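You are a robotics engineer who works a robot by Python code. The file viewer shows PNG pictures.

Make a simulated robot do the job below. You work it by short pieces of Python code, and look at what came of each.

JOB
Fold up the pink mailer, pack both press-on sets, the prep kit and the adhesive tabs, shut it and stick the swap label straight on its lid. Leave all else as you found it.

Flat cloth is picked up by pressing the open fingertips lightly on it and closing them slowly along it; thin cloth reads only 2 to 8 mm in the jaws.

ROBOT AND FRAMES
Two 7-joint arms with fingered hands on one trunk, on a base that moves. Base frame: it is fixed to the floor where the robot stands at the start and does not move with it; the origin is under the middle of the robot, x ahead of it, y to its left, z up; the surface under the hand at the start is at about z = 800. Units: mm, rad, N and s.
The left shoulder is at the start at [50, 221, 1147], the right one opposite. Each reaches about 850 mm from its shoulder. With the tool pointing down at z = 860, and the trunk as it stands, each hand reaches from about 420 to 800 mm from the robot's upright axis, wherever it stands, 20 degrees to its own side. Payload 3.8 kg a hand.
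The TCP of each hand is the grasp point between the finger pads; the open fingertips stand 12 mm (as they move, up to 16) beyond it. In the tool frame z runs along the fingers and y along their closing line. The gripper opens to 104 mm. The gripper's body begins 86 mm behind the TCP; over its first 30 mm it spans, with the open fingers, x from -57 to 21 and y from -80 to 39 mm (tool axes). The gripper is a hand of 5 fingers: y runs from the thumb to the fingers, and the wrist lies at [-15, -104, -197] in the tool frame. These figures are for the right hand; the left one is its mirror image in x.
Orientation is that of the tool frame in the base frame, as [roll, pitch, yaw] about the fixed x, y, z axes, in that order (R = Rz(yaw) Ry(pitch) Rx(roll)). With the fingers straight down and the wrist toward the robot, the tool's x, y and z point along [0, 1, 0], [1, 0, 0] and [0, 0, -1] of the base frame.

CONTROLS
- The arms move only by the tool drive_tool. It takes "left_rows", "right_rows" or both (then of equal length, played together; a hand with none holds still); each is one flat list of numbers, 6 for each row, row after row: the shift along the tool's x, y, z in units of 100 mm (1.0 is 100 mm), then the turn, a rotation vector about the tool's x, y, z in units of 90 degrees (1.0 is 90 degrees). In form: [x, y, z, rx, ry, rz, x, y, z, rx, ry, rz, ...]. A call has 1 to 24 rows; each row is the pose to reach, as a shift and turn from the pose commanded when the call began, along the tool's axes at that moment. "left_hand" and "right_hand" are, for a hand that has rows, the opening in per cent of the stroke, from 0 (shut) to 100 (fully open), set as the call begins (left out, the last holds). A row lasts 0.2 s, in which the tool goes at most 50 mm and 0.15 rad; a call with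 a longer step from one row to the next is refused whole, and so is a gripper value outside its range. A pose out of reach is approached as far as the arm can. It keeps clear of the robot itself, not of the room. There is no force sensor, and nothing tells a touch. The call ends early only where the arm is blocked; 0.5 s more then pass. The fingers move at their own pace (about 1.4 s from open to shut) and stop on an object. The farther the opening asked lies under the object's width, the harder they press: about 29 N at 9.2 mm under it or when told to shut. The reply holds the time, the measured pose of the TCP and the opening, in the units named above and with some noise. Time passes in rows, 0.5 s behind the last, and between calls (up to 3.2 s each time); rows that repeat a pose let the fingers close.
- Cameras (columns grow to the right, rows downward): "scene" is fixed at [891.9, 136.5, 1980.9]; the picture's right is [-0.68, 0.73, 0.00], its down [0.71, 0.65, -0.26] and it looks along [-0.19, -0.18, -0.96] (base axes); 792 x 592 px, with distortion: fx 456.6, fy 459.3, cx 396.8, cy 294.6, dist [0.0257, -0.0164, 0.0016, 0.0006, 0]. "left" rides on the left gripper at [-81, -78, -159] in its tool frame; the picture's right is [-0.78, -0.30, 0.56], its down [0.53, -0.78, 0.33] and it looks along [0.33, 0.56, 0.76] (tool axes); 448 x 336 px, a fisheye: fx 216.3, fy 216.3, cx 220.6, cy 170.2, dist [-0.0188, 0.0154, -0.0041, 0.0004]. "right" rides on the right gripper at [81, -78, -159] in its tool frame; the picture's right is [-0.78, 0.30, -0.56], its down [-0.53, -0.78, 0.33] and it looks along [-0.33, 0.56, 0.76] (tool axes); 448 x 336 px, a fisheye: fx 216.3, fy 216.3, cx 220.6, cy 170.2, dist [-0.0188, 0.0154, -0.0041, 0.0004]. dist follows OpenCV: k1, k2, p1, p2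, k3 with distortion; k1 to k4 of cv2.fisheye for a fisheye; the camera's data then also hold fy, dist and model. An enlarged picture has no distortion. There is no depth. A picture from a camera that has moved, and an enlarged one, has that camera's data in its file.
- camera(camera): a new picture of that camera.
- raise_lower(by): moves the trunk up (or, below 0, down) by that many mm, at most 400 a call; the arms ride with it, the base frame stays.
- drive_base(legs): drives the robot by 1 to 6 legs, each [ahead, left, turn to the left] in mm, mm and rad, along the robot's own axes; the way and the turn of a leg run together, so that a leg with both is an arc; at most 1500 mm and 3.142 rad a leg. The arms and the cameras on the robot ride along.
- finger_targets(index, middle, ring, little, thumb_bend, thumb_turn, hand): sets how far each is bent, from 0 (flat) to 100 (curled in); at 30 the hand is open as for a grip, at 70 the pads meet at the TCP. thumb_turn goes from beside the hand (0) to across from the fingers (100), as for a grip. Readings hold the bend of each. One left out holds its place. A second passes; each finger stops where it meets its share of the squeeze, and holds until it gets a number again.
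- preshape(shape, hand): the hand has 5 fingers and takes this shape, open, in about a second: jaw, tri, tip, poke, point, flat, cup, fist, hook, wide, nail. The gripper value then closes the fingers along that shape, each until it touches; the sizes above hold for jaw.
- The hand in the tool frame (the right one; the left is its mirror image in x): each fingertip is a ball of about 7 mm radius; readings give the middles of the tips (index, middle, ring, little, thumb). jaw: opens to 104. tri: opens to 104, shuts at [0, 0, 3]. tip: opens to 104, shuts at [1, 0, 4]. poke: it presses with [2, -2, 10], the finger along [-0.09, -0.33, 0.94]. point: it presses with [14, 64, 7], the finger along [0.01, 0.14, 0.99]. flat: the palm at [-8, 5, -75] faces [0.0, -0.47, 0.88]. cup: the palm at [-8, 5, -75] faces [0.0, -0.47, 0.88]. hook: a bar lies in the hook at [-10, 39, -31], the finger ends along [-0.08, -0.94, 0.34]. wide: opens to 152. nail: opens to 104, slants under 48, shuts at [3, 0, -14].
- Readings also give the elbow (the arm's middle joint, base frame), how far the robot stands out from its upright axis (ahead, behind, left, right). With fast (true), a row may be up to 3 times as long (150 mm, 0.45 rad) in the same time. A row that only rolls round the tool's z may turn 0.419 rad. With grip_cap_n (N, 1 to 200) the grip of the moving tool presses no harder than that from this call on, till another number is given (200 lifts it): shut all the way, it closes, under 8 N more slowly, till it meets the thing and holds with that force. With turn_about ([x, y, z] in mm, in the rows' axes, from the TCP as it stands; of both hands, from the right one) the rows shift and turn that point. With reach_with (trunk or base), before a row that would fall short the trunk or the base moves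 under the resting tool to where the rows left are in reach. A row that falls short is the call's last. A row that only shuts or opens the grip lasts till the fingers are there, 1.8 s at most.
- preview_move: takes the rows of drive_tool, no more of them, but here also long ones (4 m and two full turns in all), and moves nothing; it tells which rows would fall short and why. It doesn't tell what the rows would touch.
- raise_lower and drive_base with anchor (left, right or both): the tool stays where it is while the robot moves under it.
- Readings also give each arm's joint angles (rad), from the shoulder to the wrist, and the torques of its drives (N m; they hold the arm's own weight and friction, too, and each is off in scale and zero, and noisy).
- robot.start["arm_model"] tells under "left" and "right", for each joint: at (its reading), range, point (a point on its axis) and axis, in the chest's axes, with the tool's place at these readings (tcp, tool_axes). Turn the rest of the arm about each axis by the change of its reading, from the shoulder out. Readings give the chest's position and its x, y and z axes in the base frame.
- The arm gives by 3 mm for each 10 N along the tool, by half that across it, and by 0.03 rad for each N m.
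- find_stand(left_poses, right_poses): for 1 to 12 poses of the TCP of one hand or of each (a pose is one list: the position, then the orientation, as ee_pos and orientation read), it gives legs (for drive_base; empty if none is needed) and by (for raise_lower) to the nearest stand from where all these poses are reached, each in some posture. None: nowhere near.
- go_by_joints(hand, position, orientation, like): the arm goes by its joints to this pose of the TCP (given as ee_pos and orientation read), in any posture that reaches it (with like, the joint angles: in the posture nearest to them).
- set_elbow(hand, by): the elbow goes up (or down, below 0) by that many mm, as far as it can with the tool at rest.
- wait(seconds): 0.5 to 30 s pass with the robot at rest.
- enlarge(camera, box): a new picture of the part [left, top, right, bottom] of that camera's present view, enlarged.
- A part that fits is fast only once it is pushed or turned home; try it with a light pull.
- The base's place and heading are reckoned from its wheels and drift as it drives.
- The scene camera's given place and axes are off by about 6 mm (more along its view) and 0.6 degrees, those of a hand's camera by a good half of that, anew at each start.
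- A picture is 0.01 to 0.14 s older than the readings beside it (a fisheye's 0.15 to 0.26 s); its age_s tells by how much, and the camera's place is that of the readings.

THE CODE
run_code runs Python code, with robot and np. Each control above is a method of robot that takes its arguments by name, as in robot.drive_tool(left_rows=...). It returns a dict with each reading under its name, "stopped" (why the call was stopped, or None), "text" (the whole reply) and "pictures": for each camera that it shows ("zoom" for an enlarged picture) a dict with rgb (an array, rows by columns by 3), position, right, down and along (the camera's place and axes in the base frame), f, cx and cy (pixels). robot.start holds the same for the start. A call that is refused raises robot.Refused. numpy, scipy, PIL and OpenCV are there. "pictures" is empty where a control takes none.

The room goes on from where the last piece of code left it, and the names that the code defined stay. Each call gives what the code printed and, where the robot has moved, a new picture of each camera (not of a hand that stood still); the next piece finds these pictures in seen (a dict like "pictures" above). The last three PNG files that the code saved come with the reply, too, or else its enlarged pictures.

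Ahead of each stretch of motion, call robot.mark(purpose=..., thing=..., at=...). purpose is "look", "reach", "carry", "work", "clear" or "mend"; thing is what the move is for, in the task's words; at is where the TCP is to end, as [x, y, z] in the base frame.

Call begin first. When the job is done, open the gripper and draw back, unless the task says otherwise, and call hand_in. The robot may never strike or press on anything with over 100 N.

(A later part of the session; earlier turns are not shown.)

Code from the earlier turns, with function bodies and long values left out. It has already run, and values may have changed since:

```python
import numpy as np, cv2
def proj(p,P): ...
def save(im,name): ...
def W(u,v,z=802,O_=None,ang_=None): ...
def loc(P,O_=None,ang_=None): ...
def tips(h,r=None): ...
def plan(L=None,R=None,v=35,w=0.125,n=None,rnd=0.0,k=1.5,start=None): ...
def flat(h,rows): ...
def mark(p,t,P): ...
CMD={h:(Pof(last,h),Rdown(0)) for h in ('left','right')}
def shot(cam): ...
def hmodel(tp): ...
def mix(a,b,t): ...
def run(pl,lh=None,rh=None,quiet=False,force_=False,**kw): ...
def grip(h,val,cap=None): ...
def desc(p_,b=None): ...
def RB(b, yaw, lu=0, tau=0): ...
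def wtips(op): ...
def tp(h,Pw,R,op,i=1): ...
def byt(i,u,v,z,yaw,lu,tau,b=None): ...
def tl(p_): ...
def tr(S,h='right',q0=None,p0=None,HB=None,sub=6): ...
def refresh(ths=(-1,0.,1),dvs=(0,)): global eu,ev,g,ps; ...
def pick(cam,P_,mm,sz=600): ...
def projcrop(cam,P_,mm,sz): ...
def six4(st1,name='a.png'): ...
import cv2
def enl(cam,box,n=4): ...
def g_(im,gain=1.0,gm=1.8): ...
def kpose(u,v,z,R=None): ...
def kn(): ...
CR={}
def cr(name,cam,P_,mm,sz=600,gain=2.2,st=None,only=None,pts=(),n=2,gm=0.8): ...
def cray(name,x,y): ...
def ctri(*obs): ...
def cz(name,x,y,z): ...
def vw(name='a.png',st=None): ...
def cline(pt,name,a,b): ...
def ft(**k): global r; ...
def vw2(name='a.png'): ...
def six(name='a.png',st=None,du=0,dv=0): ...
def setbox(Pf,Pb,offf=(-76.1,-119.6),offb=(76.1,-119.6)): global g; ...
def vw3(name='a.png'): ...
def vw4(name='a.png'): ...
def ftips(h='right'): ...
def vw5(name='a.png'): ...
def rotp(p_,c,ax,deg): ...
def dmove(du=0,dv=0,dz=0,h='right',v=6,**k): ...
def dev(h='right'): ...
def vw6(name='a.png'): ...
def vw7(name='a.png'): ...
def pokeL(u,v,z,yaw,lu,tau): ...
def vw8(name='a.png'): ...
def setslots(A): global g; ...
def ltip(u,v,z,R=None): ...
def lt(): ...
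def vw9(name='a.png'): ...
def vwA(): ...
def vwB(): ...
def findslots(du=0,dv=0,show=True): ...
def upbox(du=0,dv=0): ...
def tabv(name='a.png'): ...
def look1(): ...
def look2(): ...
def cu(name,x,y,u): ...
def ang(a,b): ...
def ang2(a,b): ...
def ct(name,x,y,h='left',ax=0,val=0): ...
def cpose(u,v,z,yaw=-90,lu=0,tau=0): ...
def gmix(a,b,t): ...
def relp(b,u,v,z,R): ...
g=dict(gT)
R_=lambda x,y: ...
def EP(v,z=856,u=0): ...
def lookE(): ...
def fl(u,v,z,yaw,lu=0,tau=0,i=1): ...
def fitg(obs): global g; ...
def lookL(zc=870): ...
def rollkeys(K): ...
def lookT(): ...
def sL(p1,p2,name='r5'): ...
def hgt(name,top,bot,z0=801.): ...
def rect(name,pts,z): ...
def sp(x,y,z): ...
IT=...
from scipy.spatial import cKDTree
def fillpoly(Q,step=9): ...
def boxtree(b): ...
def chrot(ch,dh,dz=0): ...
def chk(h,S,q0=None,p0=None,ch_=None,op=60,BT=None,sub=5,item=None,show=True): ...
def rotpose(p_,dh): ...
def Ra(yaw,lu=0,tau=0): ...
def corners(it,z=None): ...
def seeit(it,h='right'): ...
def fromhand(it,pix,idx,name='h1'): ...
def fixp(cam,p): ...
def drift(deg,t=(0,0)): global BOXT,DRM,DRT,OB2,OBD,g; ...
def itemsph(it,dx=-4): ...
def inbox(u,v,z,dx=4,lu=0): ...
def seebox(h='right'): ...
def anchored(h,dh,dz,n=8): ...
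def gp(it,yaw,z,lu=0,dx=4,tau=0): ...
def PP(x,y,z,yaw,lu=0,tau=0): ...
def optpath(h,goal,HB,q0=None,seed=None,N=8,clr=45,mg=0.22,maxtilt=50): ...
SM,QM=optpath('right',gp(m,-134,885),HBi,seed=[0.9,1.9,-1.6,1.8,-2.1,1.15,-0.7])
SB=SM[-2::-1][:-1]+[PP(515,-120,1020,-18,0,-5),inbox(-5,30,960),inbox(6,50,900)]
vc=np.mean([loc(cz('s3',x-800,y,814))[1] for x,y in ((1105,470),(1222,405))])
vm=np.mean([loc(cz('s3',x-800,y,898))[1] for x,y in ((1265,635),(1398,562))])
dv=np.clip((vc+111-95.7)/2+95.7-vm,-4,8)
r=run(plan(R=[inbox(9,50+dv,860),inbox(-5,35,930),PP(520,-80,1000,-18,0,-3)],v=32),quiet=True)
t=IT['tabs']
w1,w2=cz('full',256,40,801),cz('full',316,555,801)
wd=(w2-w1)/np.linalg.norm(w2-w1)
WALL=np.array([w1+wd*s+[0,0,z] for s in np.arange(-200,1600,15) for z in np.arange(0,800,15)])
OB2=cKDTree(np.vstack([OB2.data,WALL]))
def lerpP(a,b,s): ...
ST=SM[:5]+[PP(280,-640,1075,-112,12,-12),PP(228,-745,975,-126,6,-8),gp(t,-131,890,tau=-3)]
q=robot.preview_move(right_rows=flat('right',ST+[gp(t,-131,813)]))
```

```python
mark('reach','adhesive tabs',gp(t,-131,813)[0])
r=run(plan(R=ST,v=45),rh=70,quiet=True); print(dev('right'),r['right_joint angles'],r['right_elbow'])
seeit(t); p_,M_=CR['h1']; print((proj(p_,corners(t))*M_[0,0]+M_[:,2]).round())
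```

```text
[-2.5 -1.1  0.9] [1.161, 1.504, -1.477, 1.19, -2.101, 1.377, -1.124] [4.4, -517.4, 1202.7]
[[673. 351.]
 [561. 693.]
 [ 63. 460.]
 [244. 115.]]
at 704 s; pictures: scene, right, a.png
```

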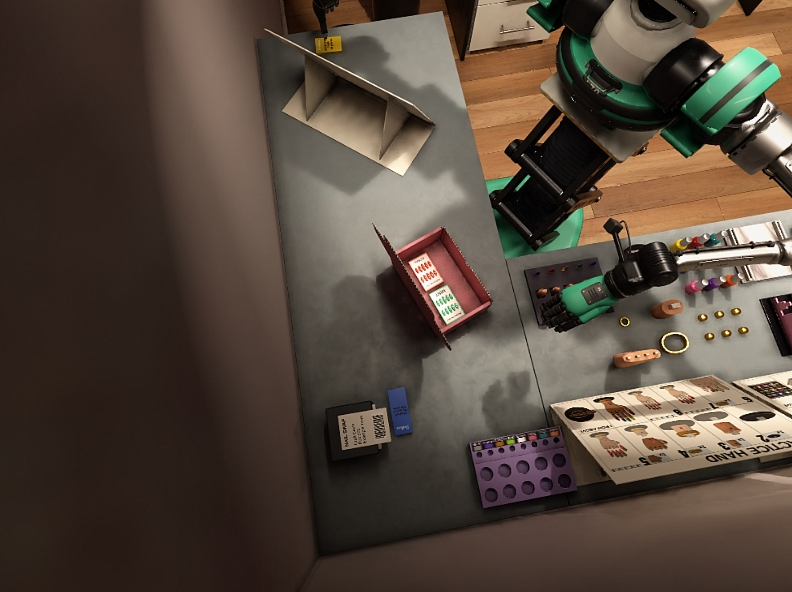

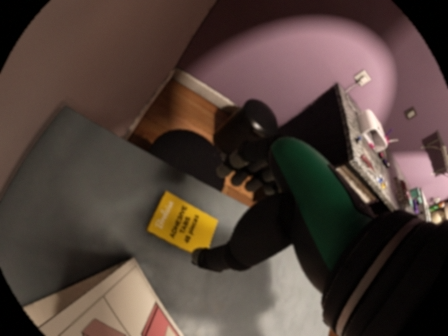

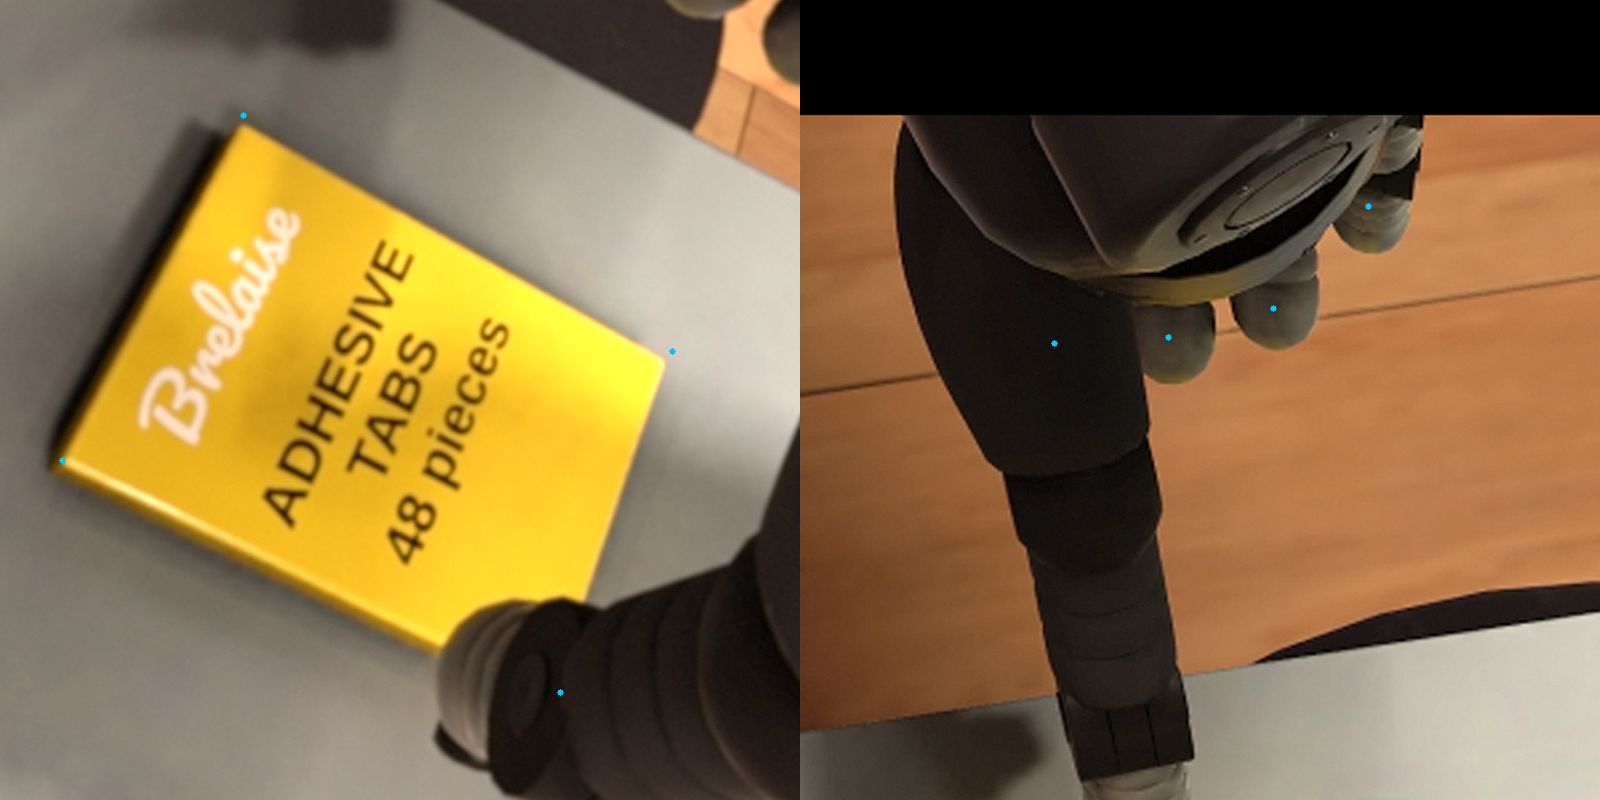

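```python
import inspect
t=IT['tabs']
print(t)
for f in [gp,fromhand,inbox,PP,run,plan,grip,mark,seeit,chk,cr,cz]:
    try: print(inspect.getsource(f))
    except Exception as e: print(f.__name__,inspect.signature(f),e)
print(g)
print(desc(CMD['right']) if callable(desc) else '')
```

```text
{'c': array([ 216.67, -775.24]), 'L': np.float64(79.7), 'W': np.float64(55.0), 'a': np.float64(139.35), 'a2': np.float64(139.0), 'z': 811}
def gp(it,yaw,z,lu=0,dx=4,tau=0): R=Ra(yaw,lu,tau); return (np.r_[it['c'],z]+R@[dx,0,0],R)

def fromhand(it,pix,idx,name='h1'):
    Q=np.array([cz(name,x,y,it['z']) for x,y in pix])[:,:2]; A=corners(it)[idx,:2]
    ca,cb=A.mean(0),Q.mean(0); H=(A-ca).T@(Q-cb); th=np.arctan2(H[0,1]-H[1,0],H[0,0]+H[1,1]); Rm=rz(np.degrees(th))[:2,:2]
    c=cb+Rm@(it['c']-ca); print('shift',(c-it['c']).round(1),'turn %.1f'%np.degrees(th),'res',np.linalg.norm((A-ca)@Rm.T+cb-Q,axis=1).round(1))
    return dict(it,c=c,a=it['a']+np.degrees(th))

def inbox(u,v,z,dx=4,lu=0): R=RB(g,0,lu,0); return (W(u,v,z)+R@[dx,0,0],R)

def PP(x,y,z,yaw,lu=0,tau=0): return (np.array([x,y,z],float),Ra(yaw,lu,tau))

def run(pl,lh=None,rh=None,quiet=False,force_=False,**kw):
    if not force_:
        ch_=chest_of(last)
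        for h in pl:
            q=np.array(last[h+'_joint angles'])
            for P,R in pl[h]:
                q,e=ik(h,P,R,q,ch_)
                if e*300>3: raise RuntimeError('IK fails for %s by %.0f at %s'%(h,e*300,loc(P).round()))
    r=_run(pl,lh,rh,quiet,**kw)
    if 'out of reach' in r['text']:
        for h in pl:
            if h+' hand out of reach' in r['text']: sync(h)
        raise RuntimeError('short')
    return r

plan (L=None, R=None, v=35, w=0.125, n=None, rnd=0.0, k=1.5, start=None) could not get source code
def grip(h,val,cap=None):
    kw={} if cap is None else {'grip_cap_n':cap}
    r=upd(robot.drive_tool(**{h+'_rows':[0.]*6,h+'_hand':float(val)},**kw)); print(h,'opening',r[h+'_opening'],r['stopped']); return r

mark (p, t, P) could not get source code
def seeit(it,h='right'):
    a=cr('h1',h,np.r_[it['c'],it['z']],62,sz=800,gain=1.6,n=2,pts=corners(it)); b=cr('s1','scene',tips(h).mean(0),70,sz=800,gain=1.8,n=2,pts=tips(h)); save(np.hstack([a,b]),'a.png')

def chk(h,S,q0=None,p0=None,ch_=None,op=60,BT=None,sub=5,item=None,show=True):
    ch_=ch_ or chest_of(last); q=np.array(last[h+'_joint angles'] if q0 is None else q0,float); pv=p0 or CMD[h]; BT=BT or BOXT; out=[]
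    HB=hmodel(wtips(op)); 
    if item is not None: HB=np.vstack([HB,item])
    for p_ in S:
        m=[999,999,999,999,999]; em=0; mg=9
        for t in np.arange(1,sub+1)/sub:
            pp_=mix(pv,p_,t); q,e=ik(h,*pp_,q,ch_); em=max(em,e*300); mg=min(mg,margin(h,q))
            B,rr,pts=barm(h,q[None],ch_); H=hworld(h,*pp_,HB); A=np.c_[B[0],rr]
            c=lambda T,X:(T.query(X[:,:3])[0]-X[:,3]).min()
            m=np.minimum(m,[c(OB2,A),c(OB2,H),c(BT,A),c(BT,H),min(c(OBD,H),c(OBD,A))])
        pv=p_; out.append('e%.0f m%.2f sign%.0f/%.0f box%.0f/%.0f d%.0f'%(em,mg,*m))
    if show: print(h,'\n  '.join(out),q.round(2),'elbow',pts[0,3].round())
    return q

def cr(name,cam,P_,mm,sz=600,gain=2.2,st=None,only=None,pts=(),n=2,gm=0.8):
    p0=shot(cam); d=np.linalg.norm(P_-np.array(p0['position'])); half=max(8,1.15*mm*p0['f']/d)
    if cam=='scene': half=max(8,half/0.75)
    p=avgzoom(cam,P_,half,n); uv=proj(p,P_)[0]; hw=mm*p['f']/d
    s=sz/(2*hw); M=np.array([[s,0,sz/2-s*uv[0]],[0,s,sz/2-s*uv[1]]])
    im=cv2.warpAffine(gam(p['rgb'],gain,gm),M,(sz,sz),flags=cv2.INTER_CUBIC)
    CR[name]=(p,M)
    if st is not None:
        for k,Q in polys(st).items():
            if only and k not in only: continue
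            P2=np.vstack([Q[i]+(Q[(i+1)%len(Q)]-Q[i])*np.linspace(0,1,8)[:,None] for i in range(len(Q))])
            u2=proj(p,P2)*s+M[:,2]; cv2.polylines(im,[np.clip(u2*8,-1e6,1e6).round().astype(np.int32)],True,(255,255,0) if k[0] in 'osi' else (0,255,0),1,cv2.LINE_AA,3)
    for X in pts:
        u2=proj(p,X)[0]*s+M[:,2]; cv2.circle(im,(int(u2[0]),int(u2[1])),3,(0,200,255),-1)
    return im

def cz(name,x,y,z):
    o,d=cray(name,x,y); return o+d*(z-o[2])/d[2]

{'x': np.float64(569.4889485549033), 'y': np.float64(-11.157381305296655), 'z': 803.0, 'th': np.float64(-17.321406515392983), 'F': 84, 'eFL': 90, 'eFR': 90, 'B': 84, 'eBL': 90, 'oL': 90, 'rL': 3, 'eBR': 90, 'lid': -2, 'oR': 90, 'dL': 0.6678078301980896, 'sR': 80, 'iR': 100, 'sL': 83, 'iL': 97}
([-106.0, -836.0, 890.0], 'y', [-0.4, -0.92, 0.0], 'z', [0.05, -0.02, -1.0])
at 704 s; pictures: none, as the robot has not moved
```

```python
ta=fromhand(t,[(665,362),(66,460),(241,124)],[0,2,3])
print(ta)
G=gp(ta,ta['a']-270,812,tau=-4)
print(G[0].round(1), CMD['right'][0].round(1))
up=lambda p,dz:(p[0]+[0,0,dz],p[1])
chk('right',[up(G,25),up(G,1.5)],op=70)
mark('reach','adhesive tabs',G[0])
r=run(plan(R=[up(G,25),up(G,6)],v=25),rh=68)
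seeit(ta)
print(tips('right').round(1))
```

```text
shift [0.9 0.9] turn -0.6 res [1.  1.3 0.5]
{'c': array([ 217.58, -774.31]), 'L': np.float64(79.7), 'W': np.float64(55.0), 'a': np.float64(138.74894347259627), 'a2': np.float64(139.0), 'z': 811}
[ 220.6 -776.9  812.3] [ 219.7 -777.9  890.2]
right e0 m0.65 sign42/40 box525/543 d924
  e0 m0.76 sign31/29 box524/540 d921 [ 1.05  1.36 -1.55  1.03 -2.06  1.21 -1.04] elbow [  37. -511. 1172.]
L loc [-160.   209.8  998.8] dev [ 0.  -0.1 -0.6] drot [-0.   0.2  0. ] open 47.4 q [ 1.39  1.61 -1.44  2.22  1.2  -0.79  0.46] elb [ 114.  502. 1220.]
R loc [-106.2 -835.2  817.9] dev [-1.1 -0.3 -0.4] drot [-0.  -0.1 -0.2] open 71.1 q [ 1.04  1.38 -1.53  1.04 -2.07  1.22 -1.04] elb [  34. -508. 1174.]
  sign clr 42 chest [-9.3, 0.6, 1224.0] t 704.9 stopped None
[[ 196.4 -812.7  813.7]
 [ 183.6 -800.9  812.4]
 [ 170.7 -790.4  815.5]
 [ 158.5 -781.9  827.2]
 [ 247.2 -745.1  814.7]]
at 705 s; pictures: scene, right, a.png
```

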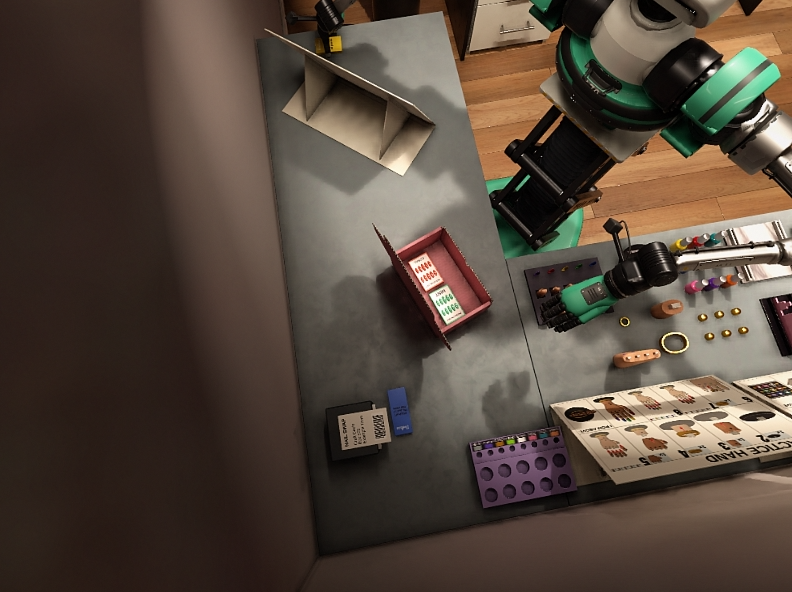

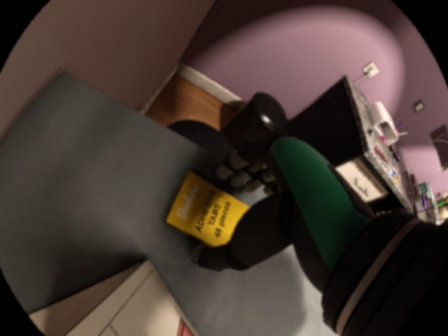

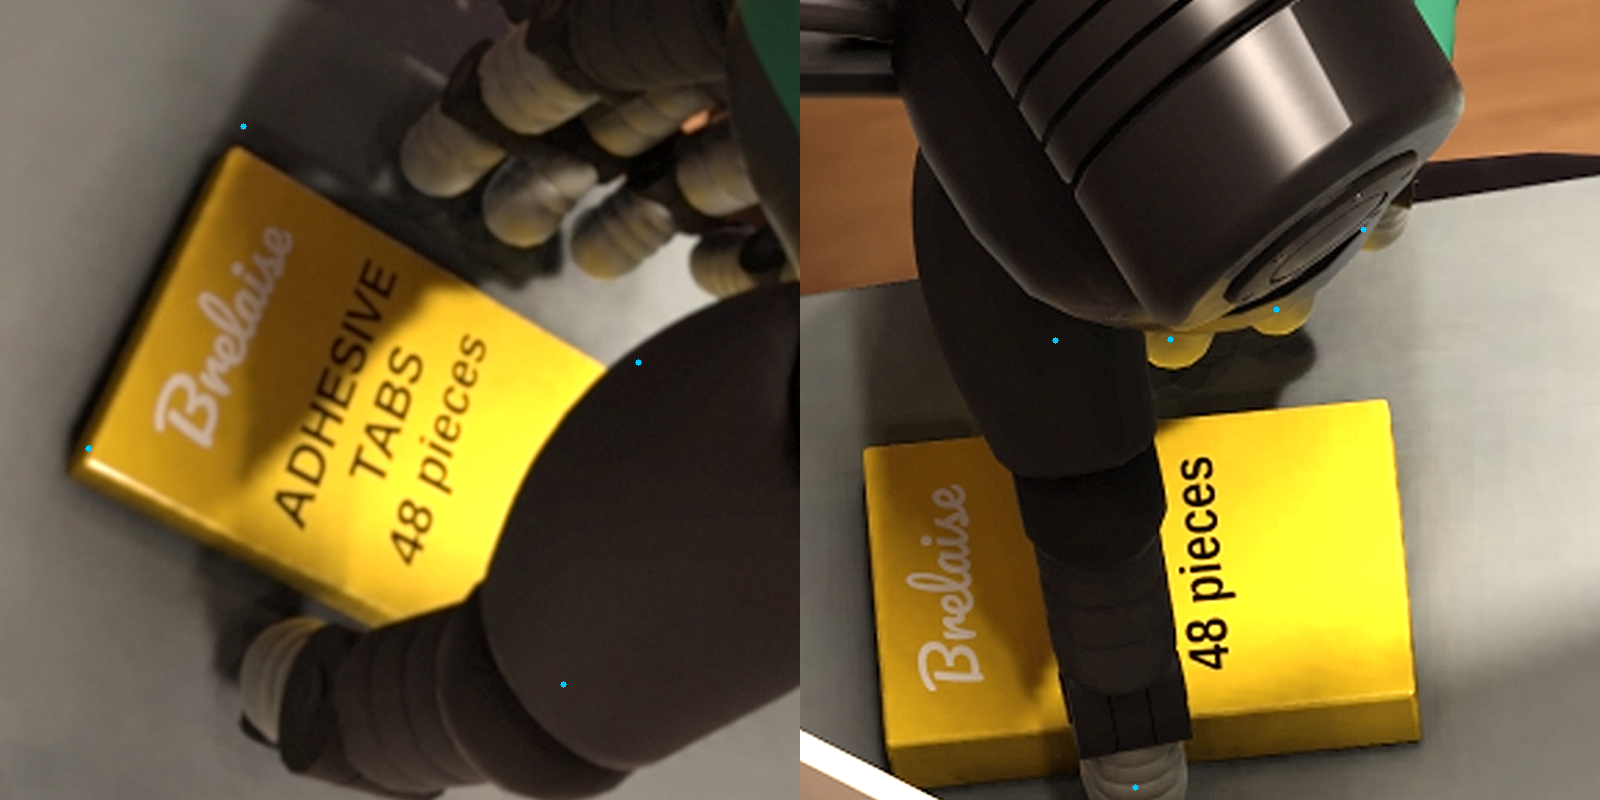

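```python
r=run(plan(R=[up(G,1.5)],v=10))
r=run(plan(R=[G],v=1),rh=40,grip_cap_n=12)
print(r['right_opening']); print(tips('right').round(1))
if 46<r['right_opening']<60:
    mark('carry','adhesive tabs',up(G,72)[0])
    r=run(plan(R=[up(G,72)],v=18))
    print(r['right_opening'])
a=cr('h1','right',tips('right')[[1,4]].mean(0),62,sz=800,gain=1.6,n=2); b=cr('s1','scene',tips('right').mean(0),80,sz=800,gain=1.8,n=2,pts=tips('right')); save(np.hstack([a,b]),'a.png')
print([ (p[0].round(),np.round(np.degrees(np.arctan2(p[1][1,1],p[1][0,1])))) for p in ST])
```

```text
L loc [-160.   209.9  998.8] dev [-0.  -0.  -0.6] drot [-0.   0.2  0. ] open 47.4 q [ 1.39  1.61 -1.44  2.22  1.2  -0.79  0.46] elb [ 114.  502. 1220.]
R loc [-106.3 -834.4  814.4] dev [-1.2  0.5  0.6] drot [ 0.1  0.  -0.1] open 71.1 q [ 1.03  1.37 -1.53  1.03 -2.07  1.21 -1.04] elb [  37. -510. 1172.]
  sign clr 39 chest [-9.3, 0.6, 1224.0] t 705.6 stopped None
L loc [-160.3  210.   998.8] dev [-0.2 -0.  -0.6] drot [-0.   0.2  0. ] open 47.4 q [ 1.39  1.61 -1.44  2.22  1.2  -0.79  0.46] elb [ 114.  502. 1220.]
R loc [-106.1 -834.4  814. ] dev [-1.   0.6  1.7] drot [-0.1 -0.  -0.2] open 47.6 q [ 1.03  1.36 -1.53  1.03 -2.07  1.21 -1.04] elb [  35. -510. 1172.]
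  sign clr 38 chest [-9.5, 0.7, 1224.0] t 706.9 stopped None
47.6
[[ 204.6 -803.2  811.4]
 [ 191.  -790.6  809.7]
 [ 179.4 -780.7  812.1]
 [ 169.5 -767.8  822.6]
 [ 241.9 -751.7  811.1]]
L loc [-160.1  209.8  998.8] dev [-0.1 -0.2 -0.6] drot [-0.   0.2  0. ] open 47.4 q [ 1.39  1.61 -1.44  2.22  1.2  -0.79  0.46] elb [ 114.  502. 1220.]
R loc [-106.6 -836.1  883.9] dev [-1.5 -1.2 -0.4] drot [-0.  -0.1 -0.2] open 47.3 q [ 1.12  1.5  -1.45  1.19 -2.11  1.36 -1.09] elb [   7. -518. 1203.]
  sign clr 72 chest [-9.4, 0.6, 1224.0] t 708.5 stopped None
47.3
[(array([ 520., -157., 1037.]), np.float64(-37.0)), (array([ 507., -255., 1098.]), np.float64(-53.0)), (array([ 472., -354., 1147.]), np.float64(-67.0)), (array([ 420., -452., 1165.]), np.float64(-83.0)), (array([ 359., -540., 1136.]), np.float64(-102.0)), (array([ 280., -640., 1075.]), np.float64(-112.0)), (array([ 228., -745.,  975.]), np.float64(-126.0)), (array([ 220., -778.,  890.]), np.float64(-131.0))]
at 709 s; pictures: scene, right, a.png
```

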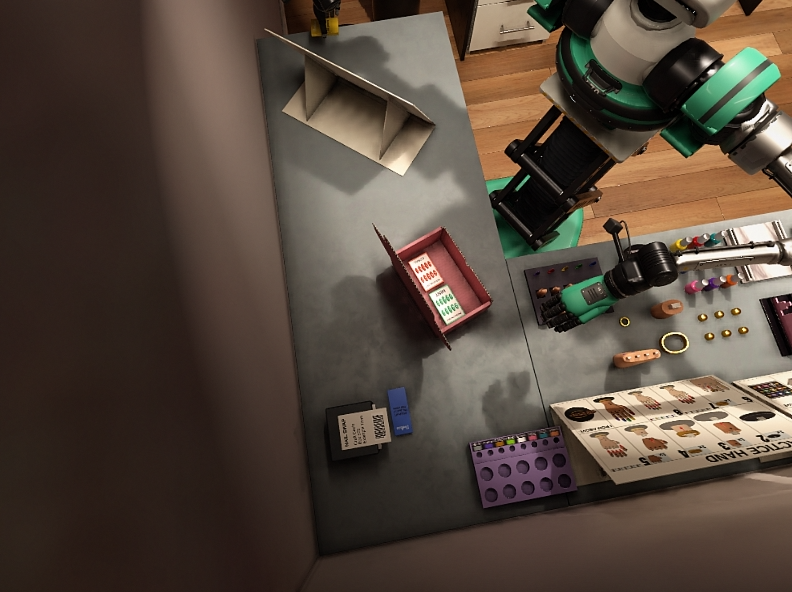

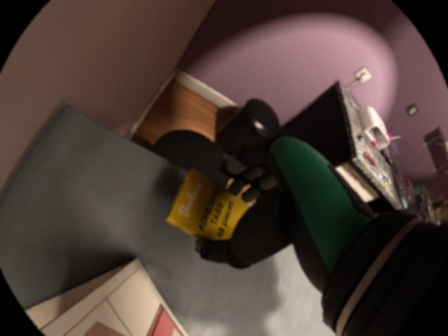

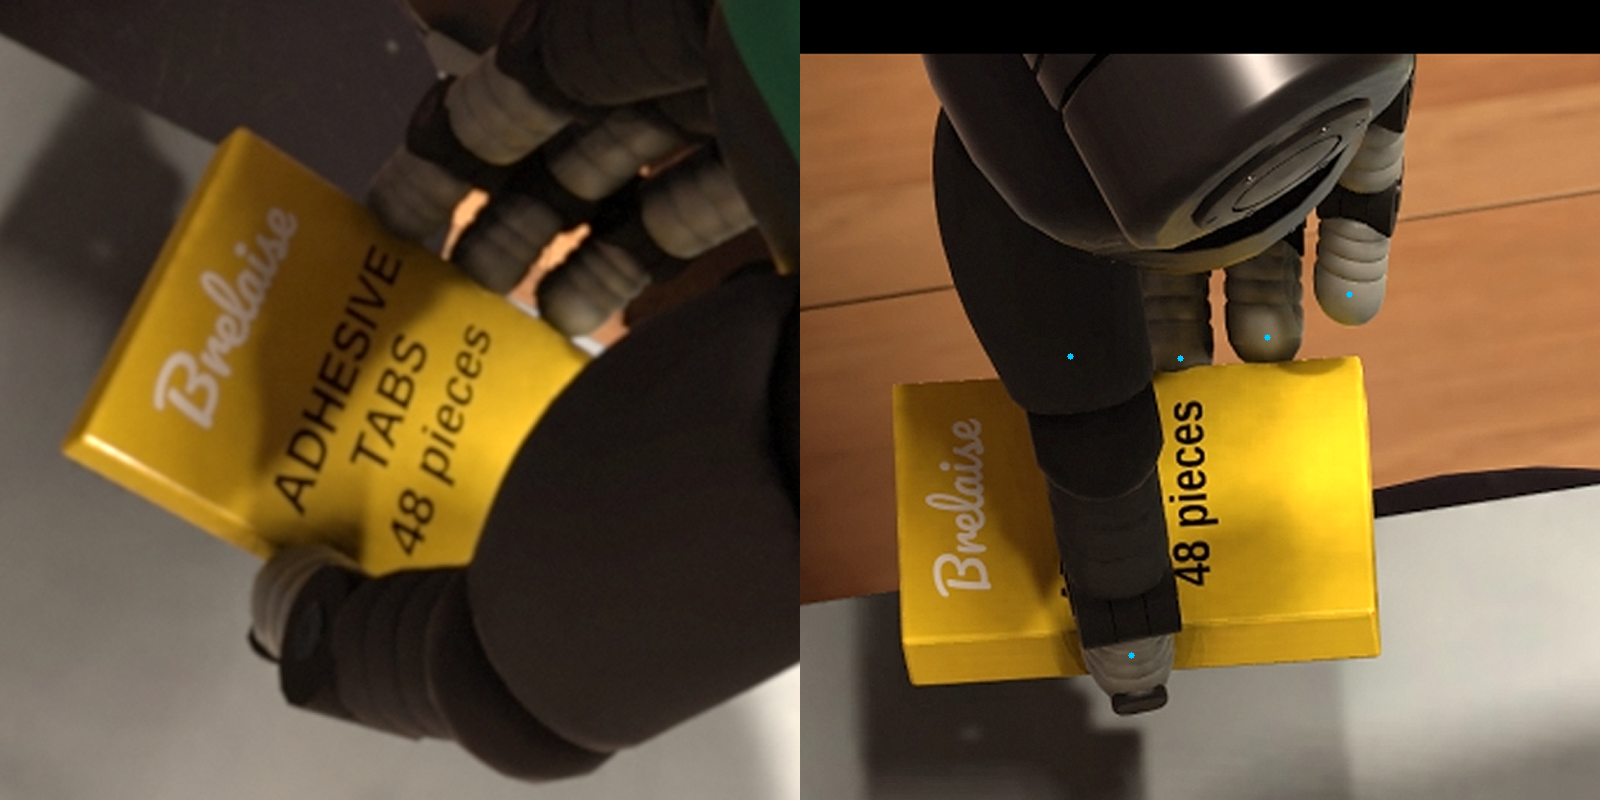

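```python
def ib(u,v,z,tau=0,dx=4):
    R=RB(g,0,0,tau); return (W(u,v,z)+R@[dx,0,0],R)
# tabs were gripped with tau=-4, so keep it to put them level
S=list(ST[-2::-1])+[PP(515,-120,1020,-18,0,-5),ib(10,-55,905,-4)]
try:
    it=itemsph(80,55)
except Exception as e:
    print(e); it=None
q=chk('right',S,op=47,item=it)
print(ib(10,-55,905,-4)[0])
```

```text
'int' object is not subscriptable
right e0 m0.45 sign70/71 box503/521 d910
  e0 m0.18 sign95/95 box441/450 d847
  e0 m0.19 sign118/56 box457/418 d824
  e0 m0.19 sign111/51 box402/341 d742
  e0 m0.19 sign114/64 box300/246 d645
  e0 m0.22 sign124/92 box192/136 d536
  e0 m0.28 sign98/139 box96/71 d445
  e0 m0.39 sign87/172 box91/70 d422
  e0 m0.40 sign35/178 box40/20 d329 [ 1.36  0.32 -1.56  1.48 -2.47  1.29 -1.66] elbow [ 265. -324. 1143.]
[563.85 -62.83 905.28]
at 709 s; pictures: none, as the robot has not moved
```

```python
S=list(ST[-2::-1])+[PP(515,-120,1020,-18,0,-5),ib(10,-48,905,-4)]
q=chk('right',S,op=47,item=itemsph(t))
mark('carry','adhesive tabs',ib(10,-48,827,-4)[0])
r=run(plan(R=S,v=35))
print(r['right_opening'])
a=cr('h1','right',W(10,-48,830),110,sz=900,gain=1.8,n=2); b=cr('s1','scene',W(0,0,850),150,sz=900,gain=2.0,n=2,pts=tips('right'),st=g,only=['base','F','B']); save(np.hstack([a,b]),'a.png')
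```

```text
right e0 m0.45 sign70/70 box503/521 d910
  e0 m0.18 sign95/80 box441/450 d847
  e0 m0.19 sign118/51 box457/415 d818
  e0 m0.19 sign111/51 box402/330 d727
  e0 m0.19 sign114/60 box300/230 d623
  e0 m0.22 sign124/91 box192/123 d517
  e0 m0.28 sign98/126 box96/71 d428
  e0 m0.39 sign87/172 box91/70 d414
  e0 m0.40 sign37/179 box40/19 d322 [ 1.36  0.3  -1.56  1.45 -2.47  1.29 -1.65] elbow [ 267. -318. 1143.]
L loc [-160.1  209.9  998.9] dev [-0.1 -0.1 -0.5] drot [-0.   0.2 -0.1] open 47.4 q [ 1.39  1.61 -1.43  2.23  1.2  -0.79  0.46] elb [ 117.  503. 1222.]
R loc [ 10.2 -45.1 904.2] dev [ 0.2 -1.1 -1.1] drot [-0.2 -0.1 -0.1] open 40.2 q [ 1.39  0.3  -1.59  1.46 -2.45  1.28 -1.63] elb [ 268. -319. 1149.]
  sign clr 36 chest [-9.6, 1.7, 1222.1] t 716.6 stopped None
40.2
at 717 s; pictures: scene, right, a.png
```

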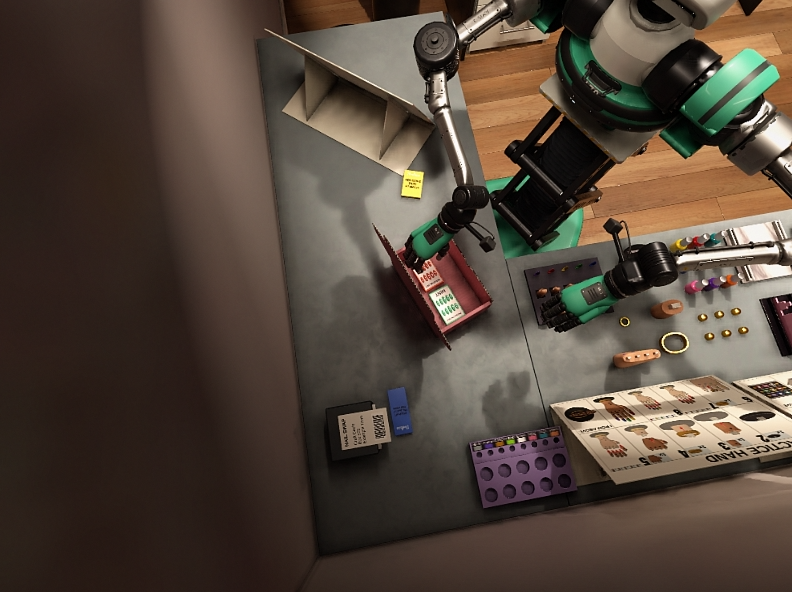

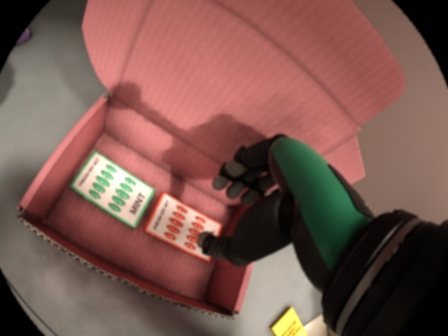

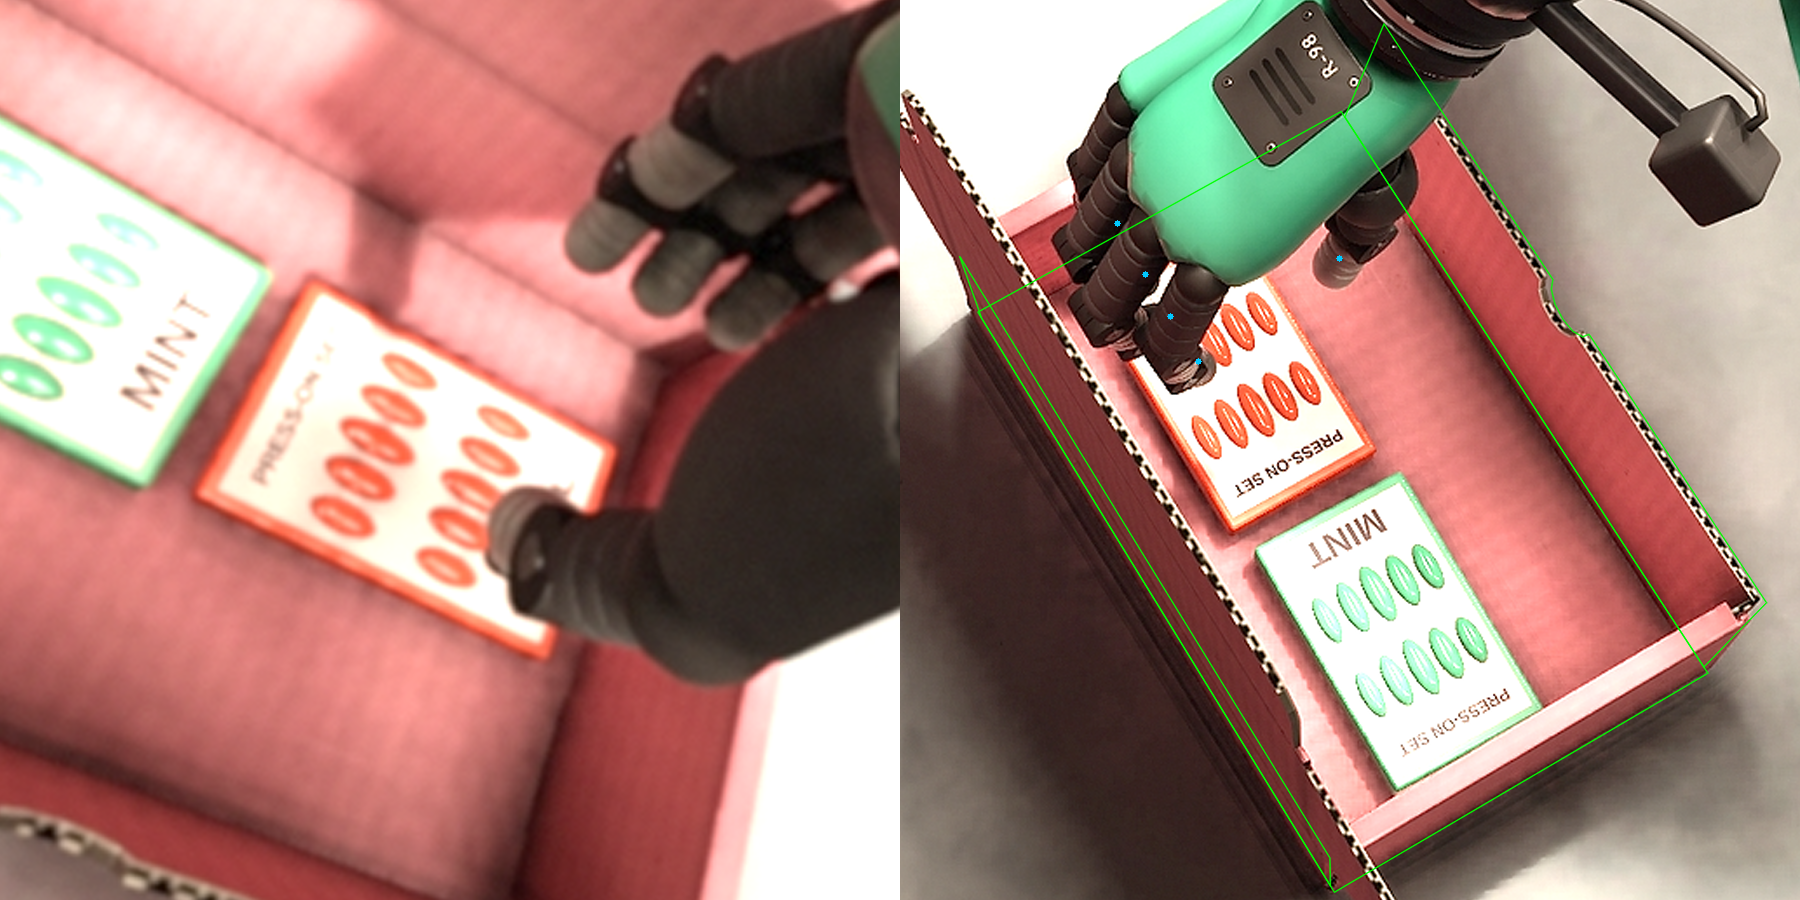

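```python
p=seen['scene']
import numpy as np
def sray(px,z):
    p=shot('scene')
    K=np.array([[p['f'],0,p['cx']],[0,p.get('fy',p['f']),p['cy']],[0,0,1]])
    xy=cv2.undistortPoints(np.array([[px]],float),K,np.array(p['dist'],float))[0,0]
    d=np.array(p['along'])+xy[0]*np.array(p['right'])+xy[1]*np.array(p['down']); o=np.array(p['position'])
    return o+d*(z-o[2])/d[2]
P=sray((412,183),811); print(P)
a=cr('s1','scene',P,70,sz=900,gain=1.5,n=3); b=cr('s2','scene',np.array([320,-500,850.]),330,sz=900,gain=1.6,n=2,pts=[np.array(x,float) for x in [(205,-341,800),(354,-307,1072),(443,-725,1072),(294,-760,800)]])
save(np.hstack([a,b]),'a.png')
```

```text
[ 393.74 -267.05  811.  ]
at 717 s; pictures: a.png
```

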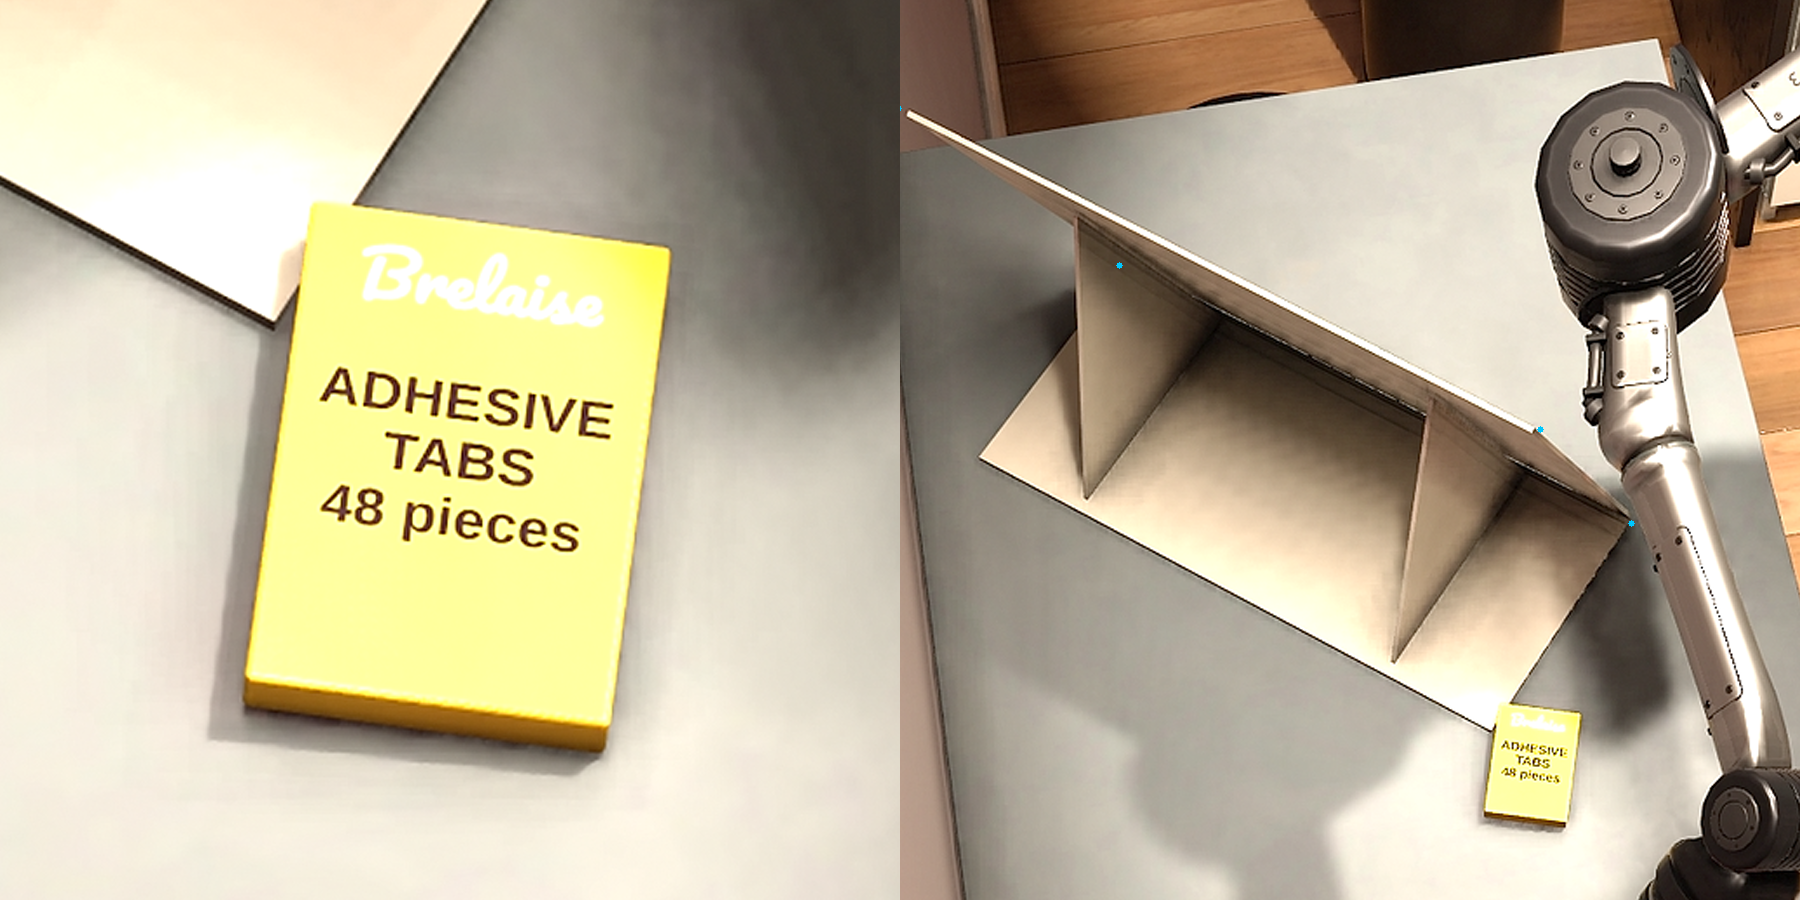

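```python
Q=np.array([cz('s1',x,y,812) for x,y in [(315,202),(671,246),(611,724),(246,675)]])
print(Q.round(1))
print('bottom',cz('s1',245,705,801).round(1),cz('s1',605,752,801).round(1),'plate corner',cz('s1',275,322,804).round(1),cz('s1',490,0,804).round(1),cz('s1',0,178,804).round(1))
c=Q.mean(0)[:2]; dl=((Q[3]-Q[0])+(Q[2]-Q[1]))[:2]/2; dw=((Q[1]-Q[0])+(Q[2]-Q[3]))[:2]/2
print(c,np.linalg.norm(dl),np.linalg.norm(dw),np.degrees(np.arctan2(dl[1],dl[0])),np.degrees(np.arctan2(dw[1],dw[0])))
t2=dict(c=c,L=np.linalg.norm(dl),W=np.linalg.norm(dw),a=np.degrees(np.arctan2(dl[1],dl[0])),z=812)
yw=t2['a']-90
G=gp(t2,yw,812,dx=5,tau=0)
S=[PP(520,-105,965,-22,0,0),PP(455,-205,950,-42,0,0),up(G,70),up(G,25),G]
q=chk('right',S,op=70)
```

```text
[[ 376.9 -309.9  812. ]
 [ 345.9 -264.9  812. ]
 [ 411.8 -218.6  812. ]
 [ 442.7 -264.3  812. ]]
bottom [ 442.2 -264.8  801. ] [ 411.3 -219.5  801. ] plate corner [ 392.6 -303.7  804. ] [ 329.2 -316.4  804. ] [ 402.8 -351.4  804. ]
[ 394.32 -264.4 ] 80.29884249553506 54.87841067965212 34.90846913261935 124.2426044506731
right e0 m0.43 sign42/188 box47/21 d332
  e0 m0.30 sign58/89 box89/60 d412
  e0 m0.29 sign41/45 box138/105 d517
  e0 m0.28 sign38/26 box116/117 d520
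  e0 m0.24 sign32/3 box94/95 d515 [ 1.19  0.85 -1.72  1.98 -2.62  1.6  -1.  ] elbow [ 162. -447. 1122.]
at 717 s; pictures: none, as the robot has not moved
```

```python
mark('mend','adhesive tabs',G[0])
S=[PP(520,-105,965,-22,0,0),PP(455,-205,950,-42,0,0),up(G,60)]
r=run(plan(R=S,v=35),rh=70)
seeit(t2); print(corners(t2).round(1))
```

```text
L loc [-160.1  210.1  998.7] dev [-0.1  0.2 -0.7] drot [-0.   0.2  0. ] open 47.4 q [ 1.39  1.61 -1.43  2.23  1.2  -0.79  0.46] elb [ 117.  503. 1222.]
R loc [ -89.7 -290.3  870.3] dev [-1.  -0.4 -1.7] drot [-0.3  0.   0. ] open 73.7 q [ 1.28  0.91 -1.66  2.1  -2.52  1.7  -1.04] elb [ 159. -458. 1145.]
  sign clr 43 chest [-9.3, 1.9, 1222.1] t 719.2 stopped None
[[ 411.5 -218.9  812. ]
 [ 442.9 -263.9  812. ]
 [ 377.1 -309.9  812. ]
 [ 345.7 -264.9  812. ]]
at 719 s; pictures: scene, right, a.png
```

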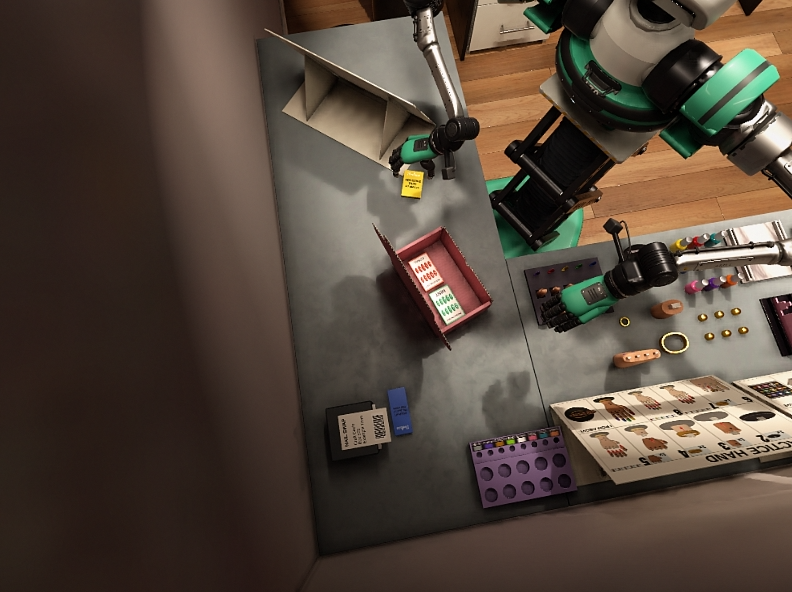

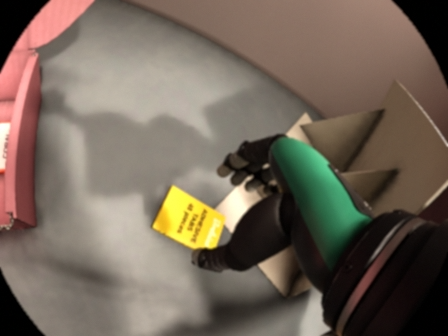

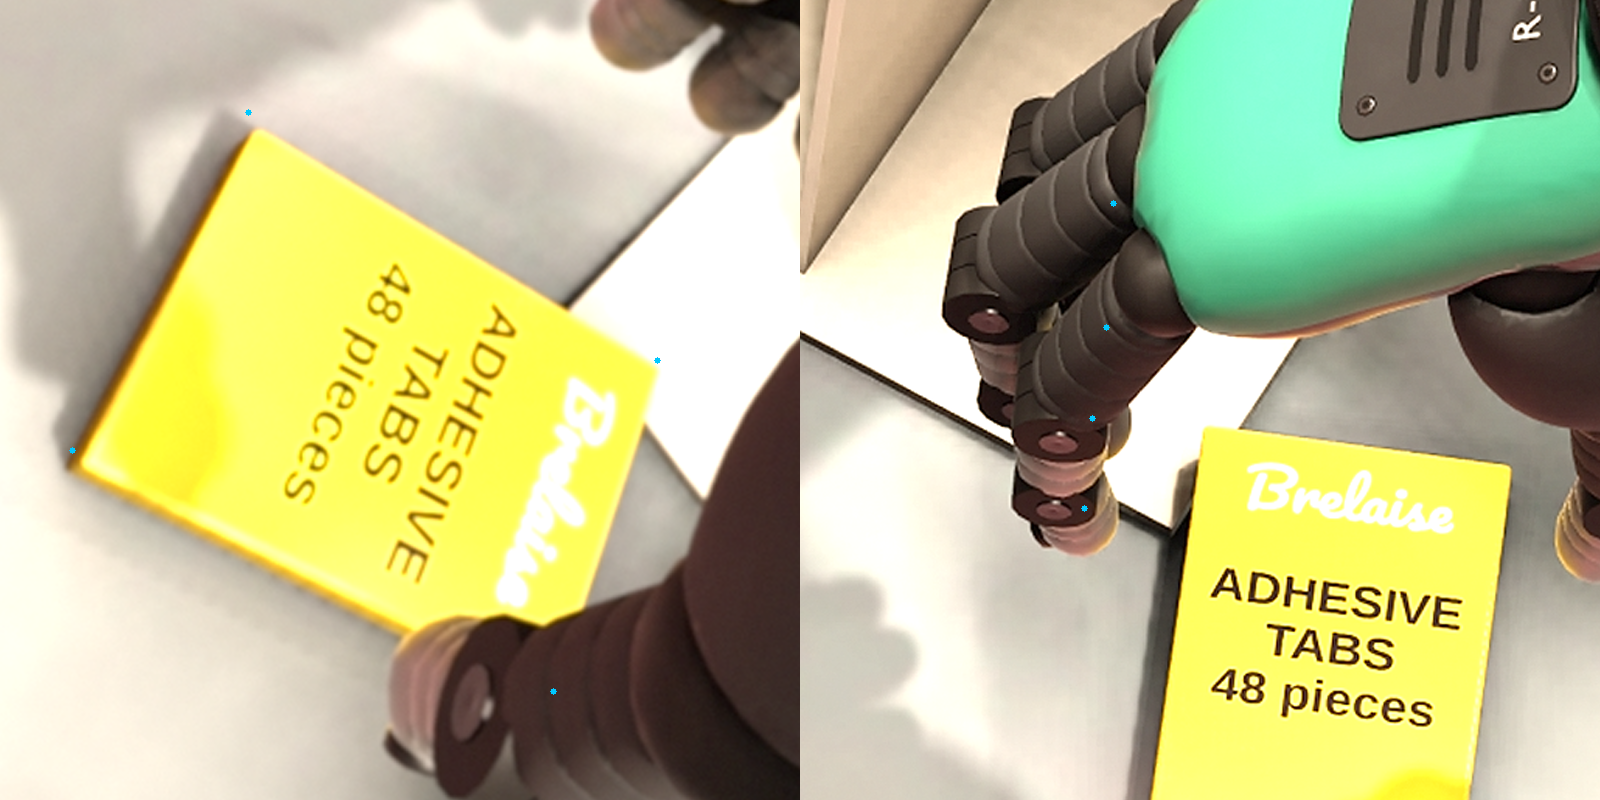

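```python
tb=fromhand(t2,[(82,466),(254,130),(660,366)],[0,1,2])
G=gp(tb,tb['a']-90,811.5,dx=5,tau=0)
r=run(plan(R=[up(G,20),up(G,1)],v=20),rh=68)
print(tips('right').round(1))
r=run(plan(R=[up(G,-0.5)],v=1),rh=35,grip_cap_n=14)
print(r['right_opening']); print(tips('right').round(1))
a=cr('h1','right',tips('right')[[1,4]].mean(0),55,sz=800,gain=1.3,n=2); b=cr('s1','scene',tips('right')[[1,4]].mean(0),60,sz=800,gain=1.5,n=2,pts=tips('right')); save(np.hstack([a,b]),'a.png')
```

```text
shift [-2.  -0.1] turn 0.7 res [0.4 0.6 0.6]
L loc [-160.2  210.   998.8] dev [-0.2  0.  -0.6] drot [-0.   0.2  0. ] open 47.4 q [ 1.39  1.61 -1.43  2.23  1.2  -0.79  0.46] elb [ 117.  503. 1222.]
R loc [ -90.3 -290.9  813.5] dev [ 0.5 -0.3  1. ] drot [-0.  -0.4 -0.1] open 71.3 q [ 1.19  0.86 -1.73  2.   -2.63  1.59 -0.99] elb [ 163. -449. 1126.]
  sign clr 33 chest [-9.5, 1.8, 1222.1] t 720.7 stopped None
[[ 426.3 -292.5  810.3]
 [ 412.2 -302.8  810.2]
 [ 400.3 -312.6  813.7]
 [ 388.1 -323.7  827.3]
 [ 371.4 -226.9  810.5]]
L loc [-160.3  210.1  998.8] dev [-0.3  0.1 -0.6] drot [-0.1  0.1  0. ] open 47.4 q [ 1.39  1.61 -1.43  2.23  1.2  -0.79  0.46] elb [ 117.  503. 1222.]
R loc [ -89.9 -291.   813.3] dev [ 0.8 -0.4  2.3] drot [-0.2 -0.4 -0.1] open 47.7 q [ 1.19  0.86 -1.73  2.   -2.63  1.59 -0.99] elb [ 163. -449. 1126.]
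  sign clr 32 chest [-9.7, 1.9, 1222.1] t 722.3 stopped None
47.7
[[ 420.5 -284.9  810. ]
 [ 406.1 -294.1  809.9]
 [ 391.9 -303.5  814.3]
 [ 379.3 -309.2  825.9]
 [ 378.7 -236.   810.6]]
at 722 s; pictures: scene, right, a.png
```

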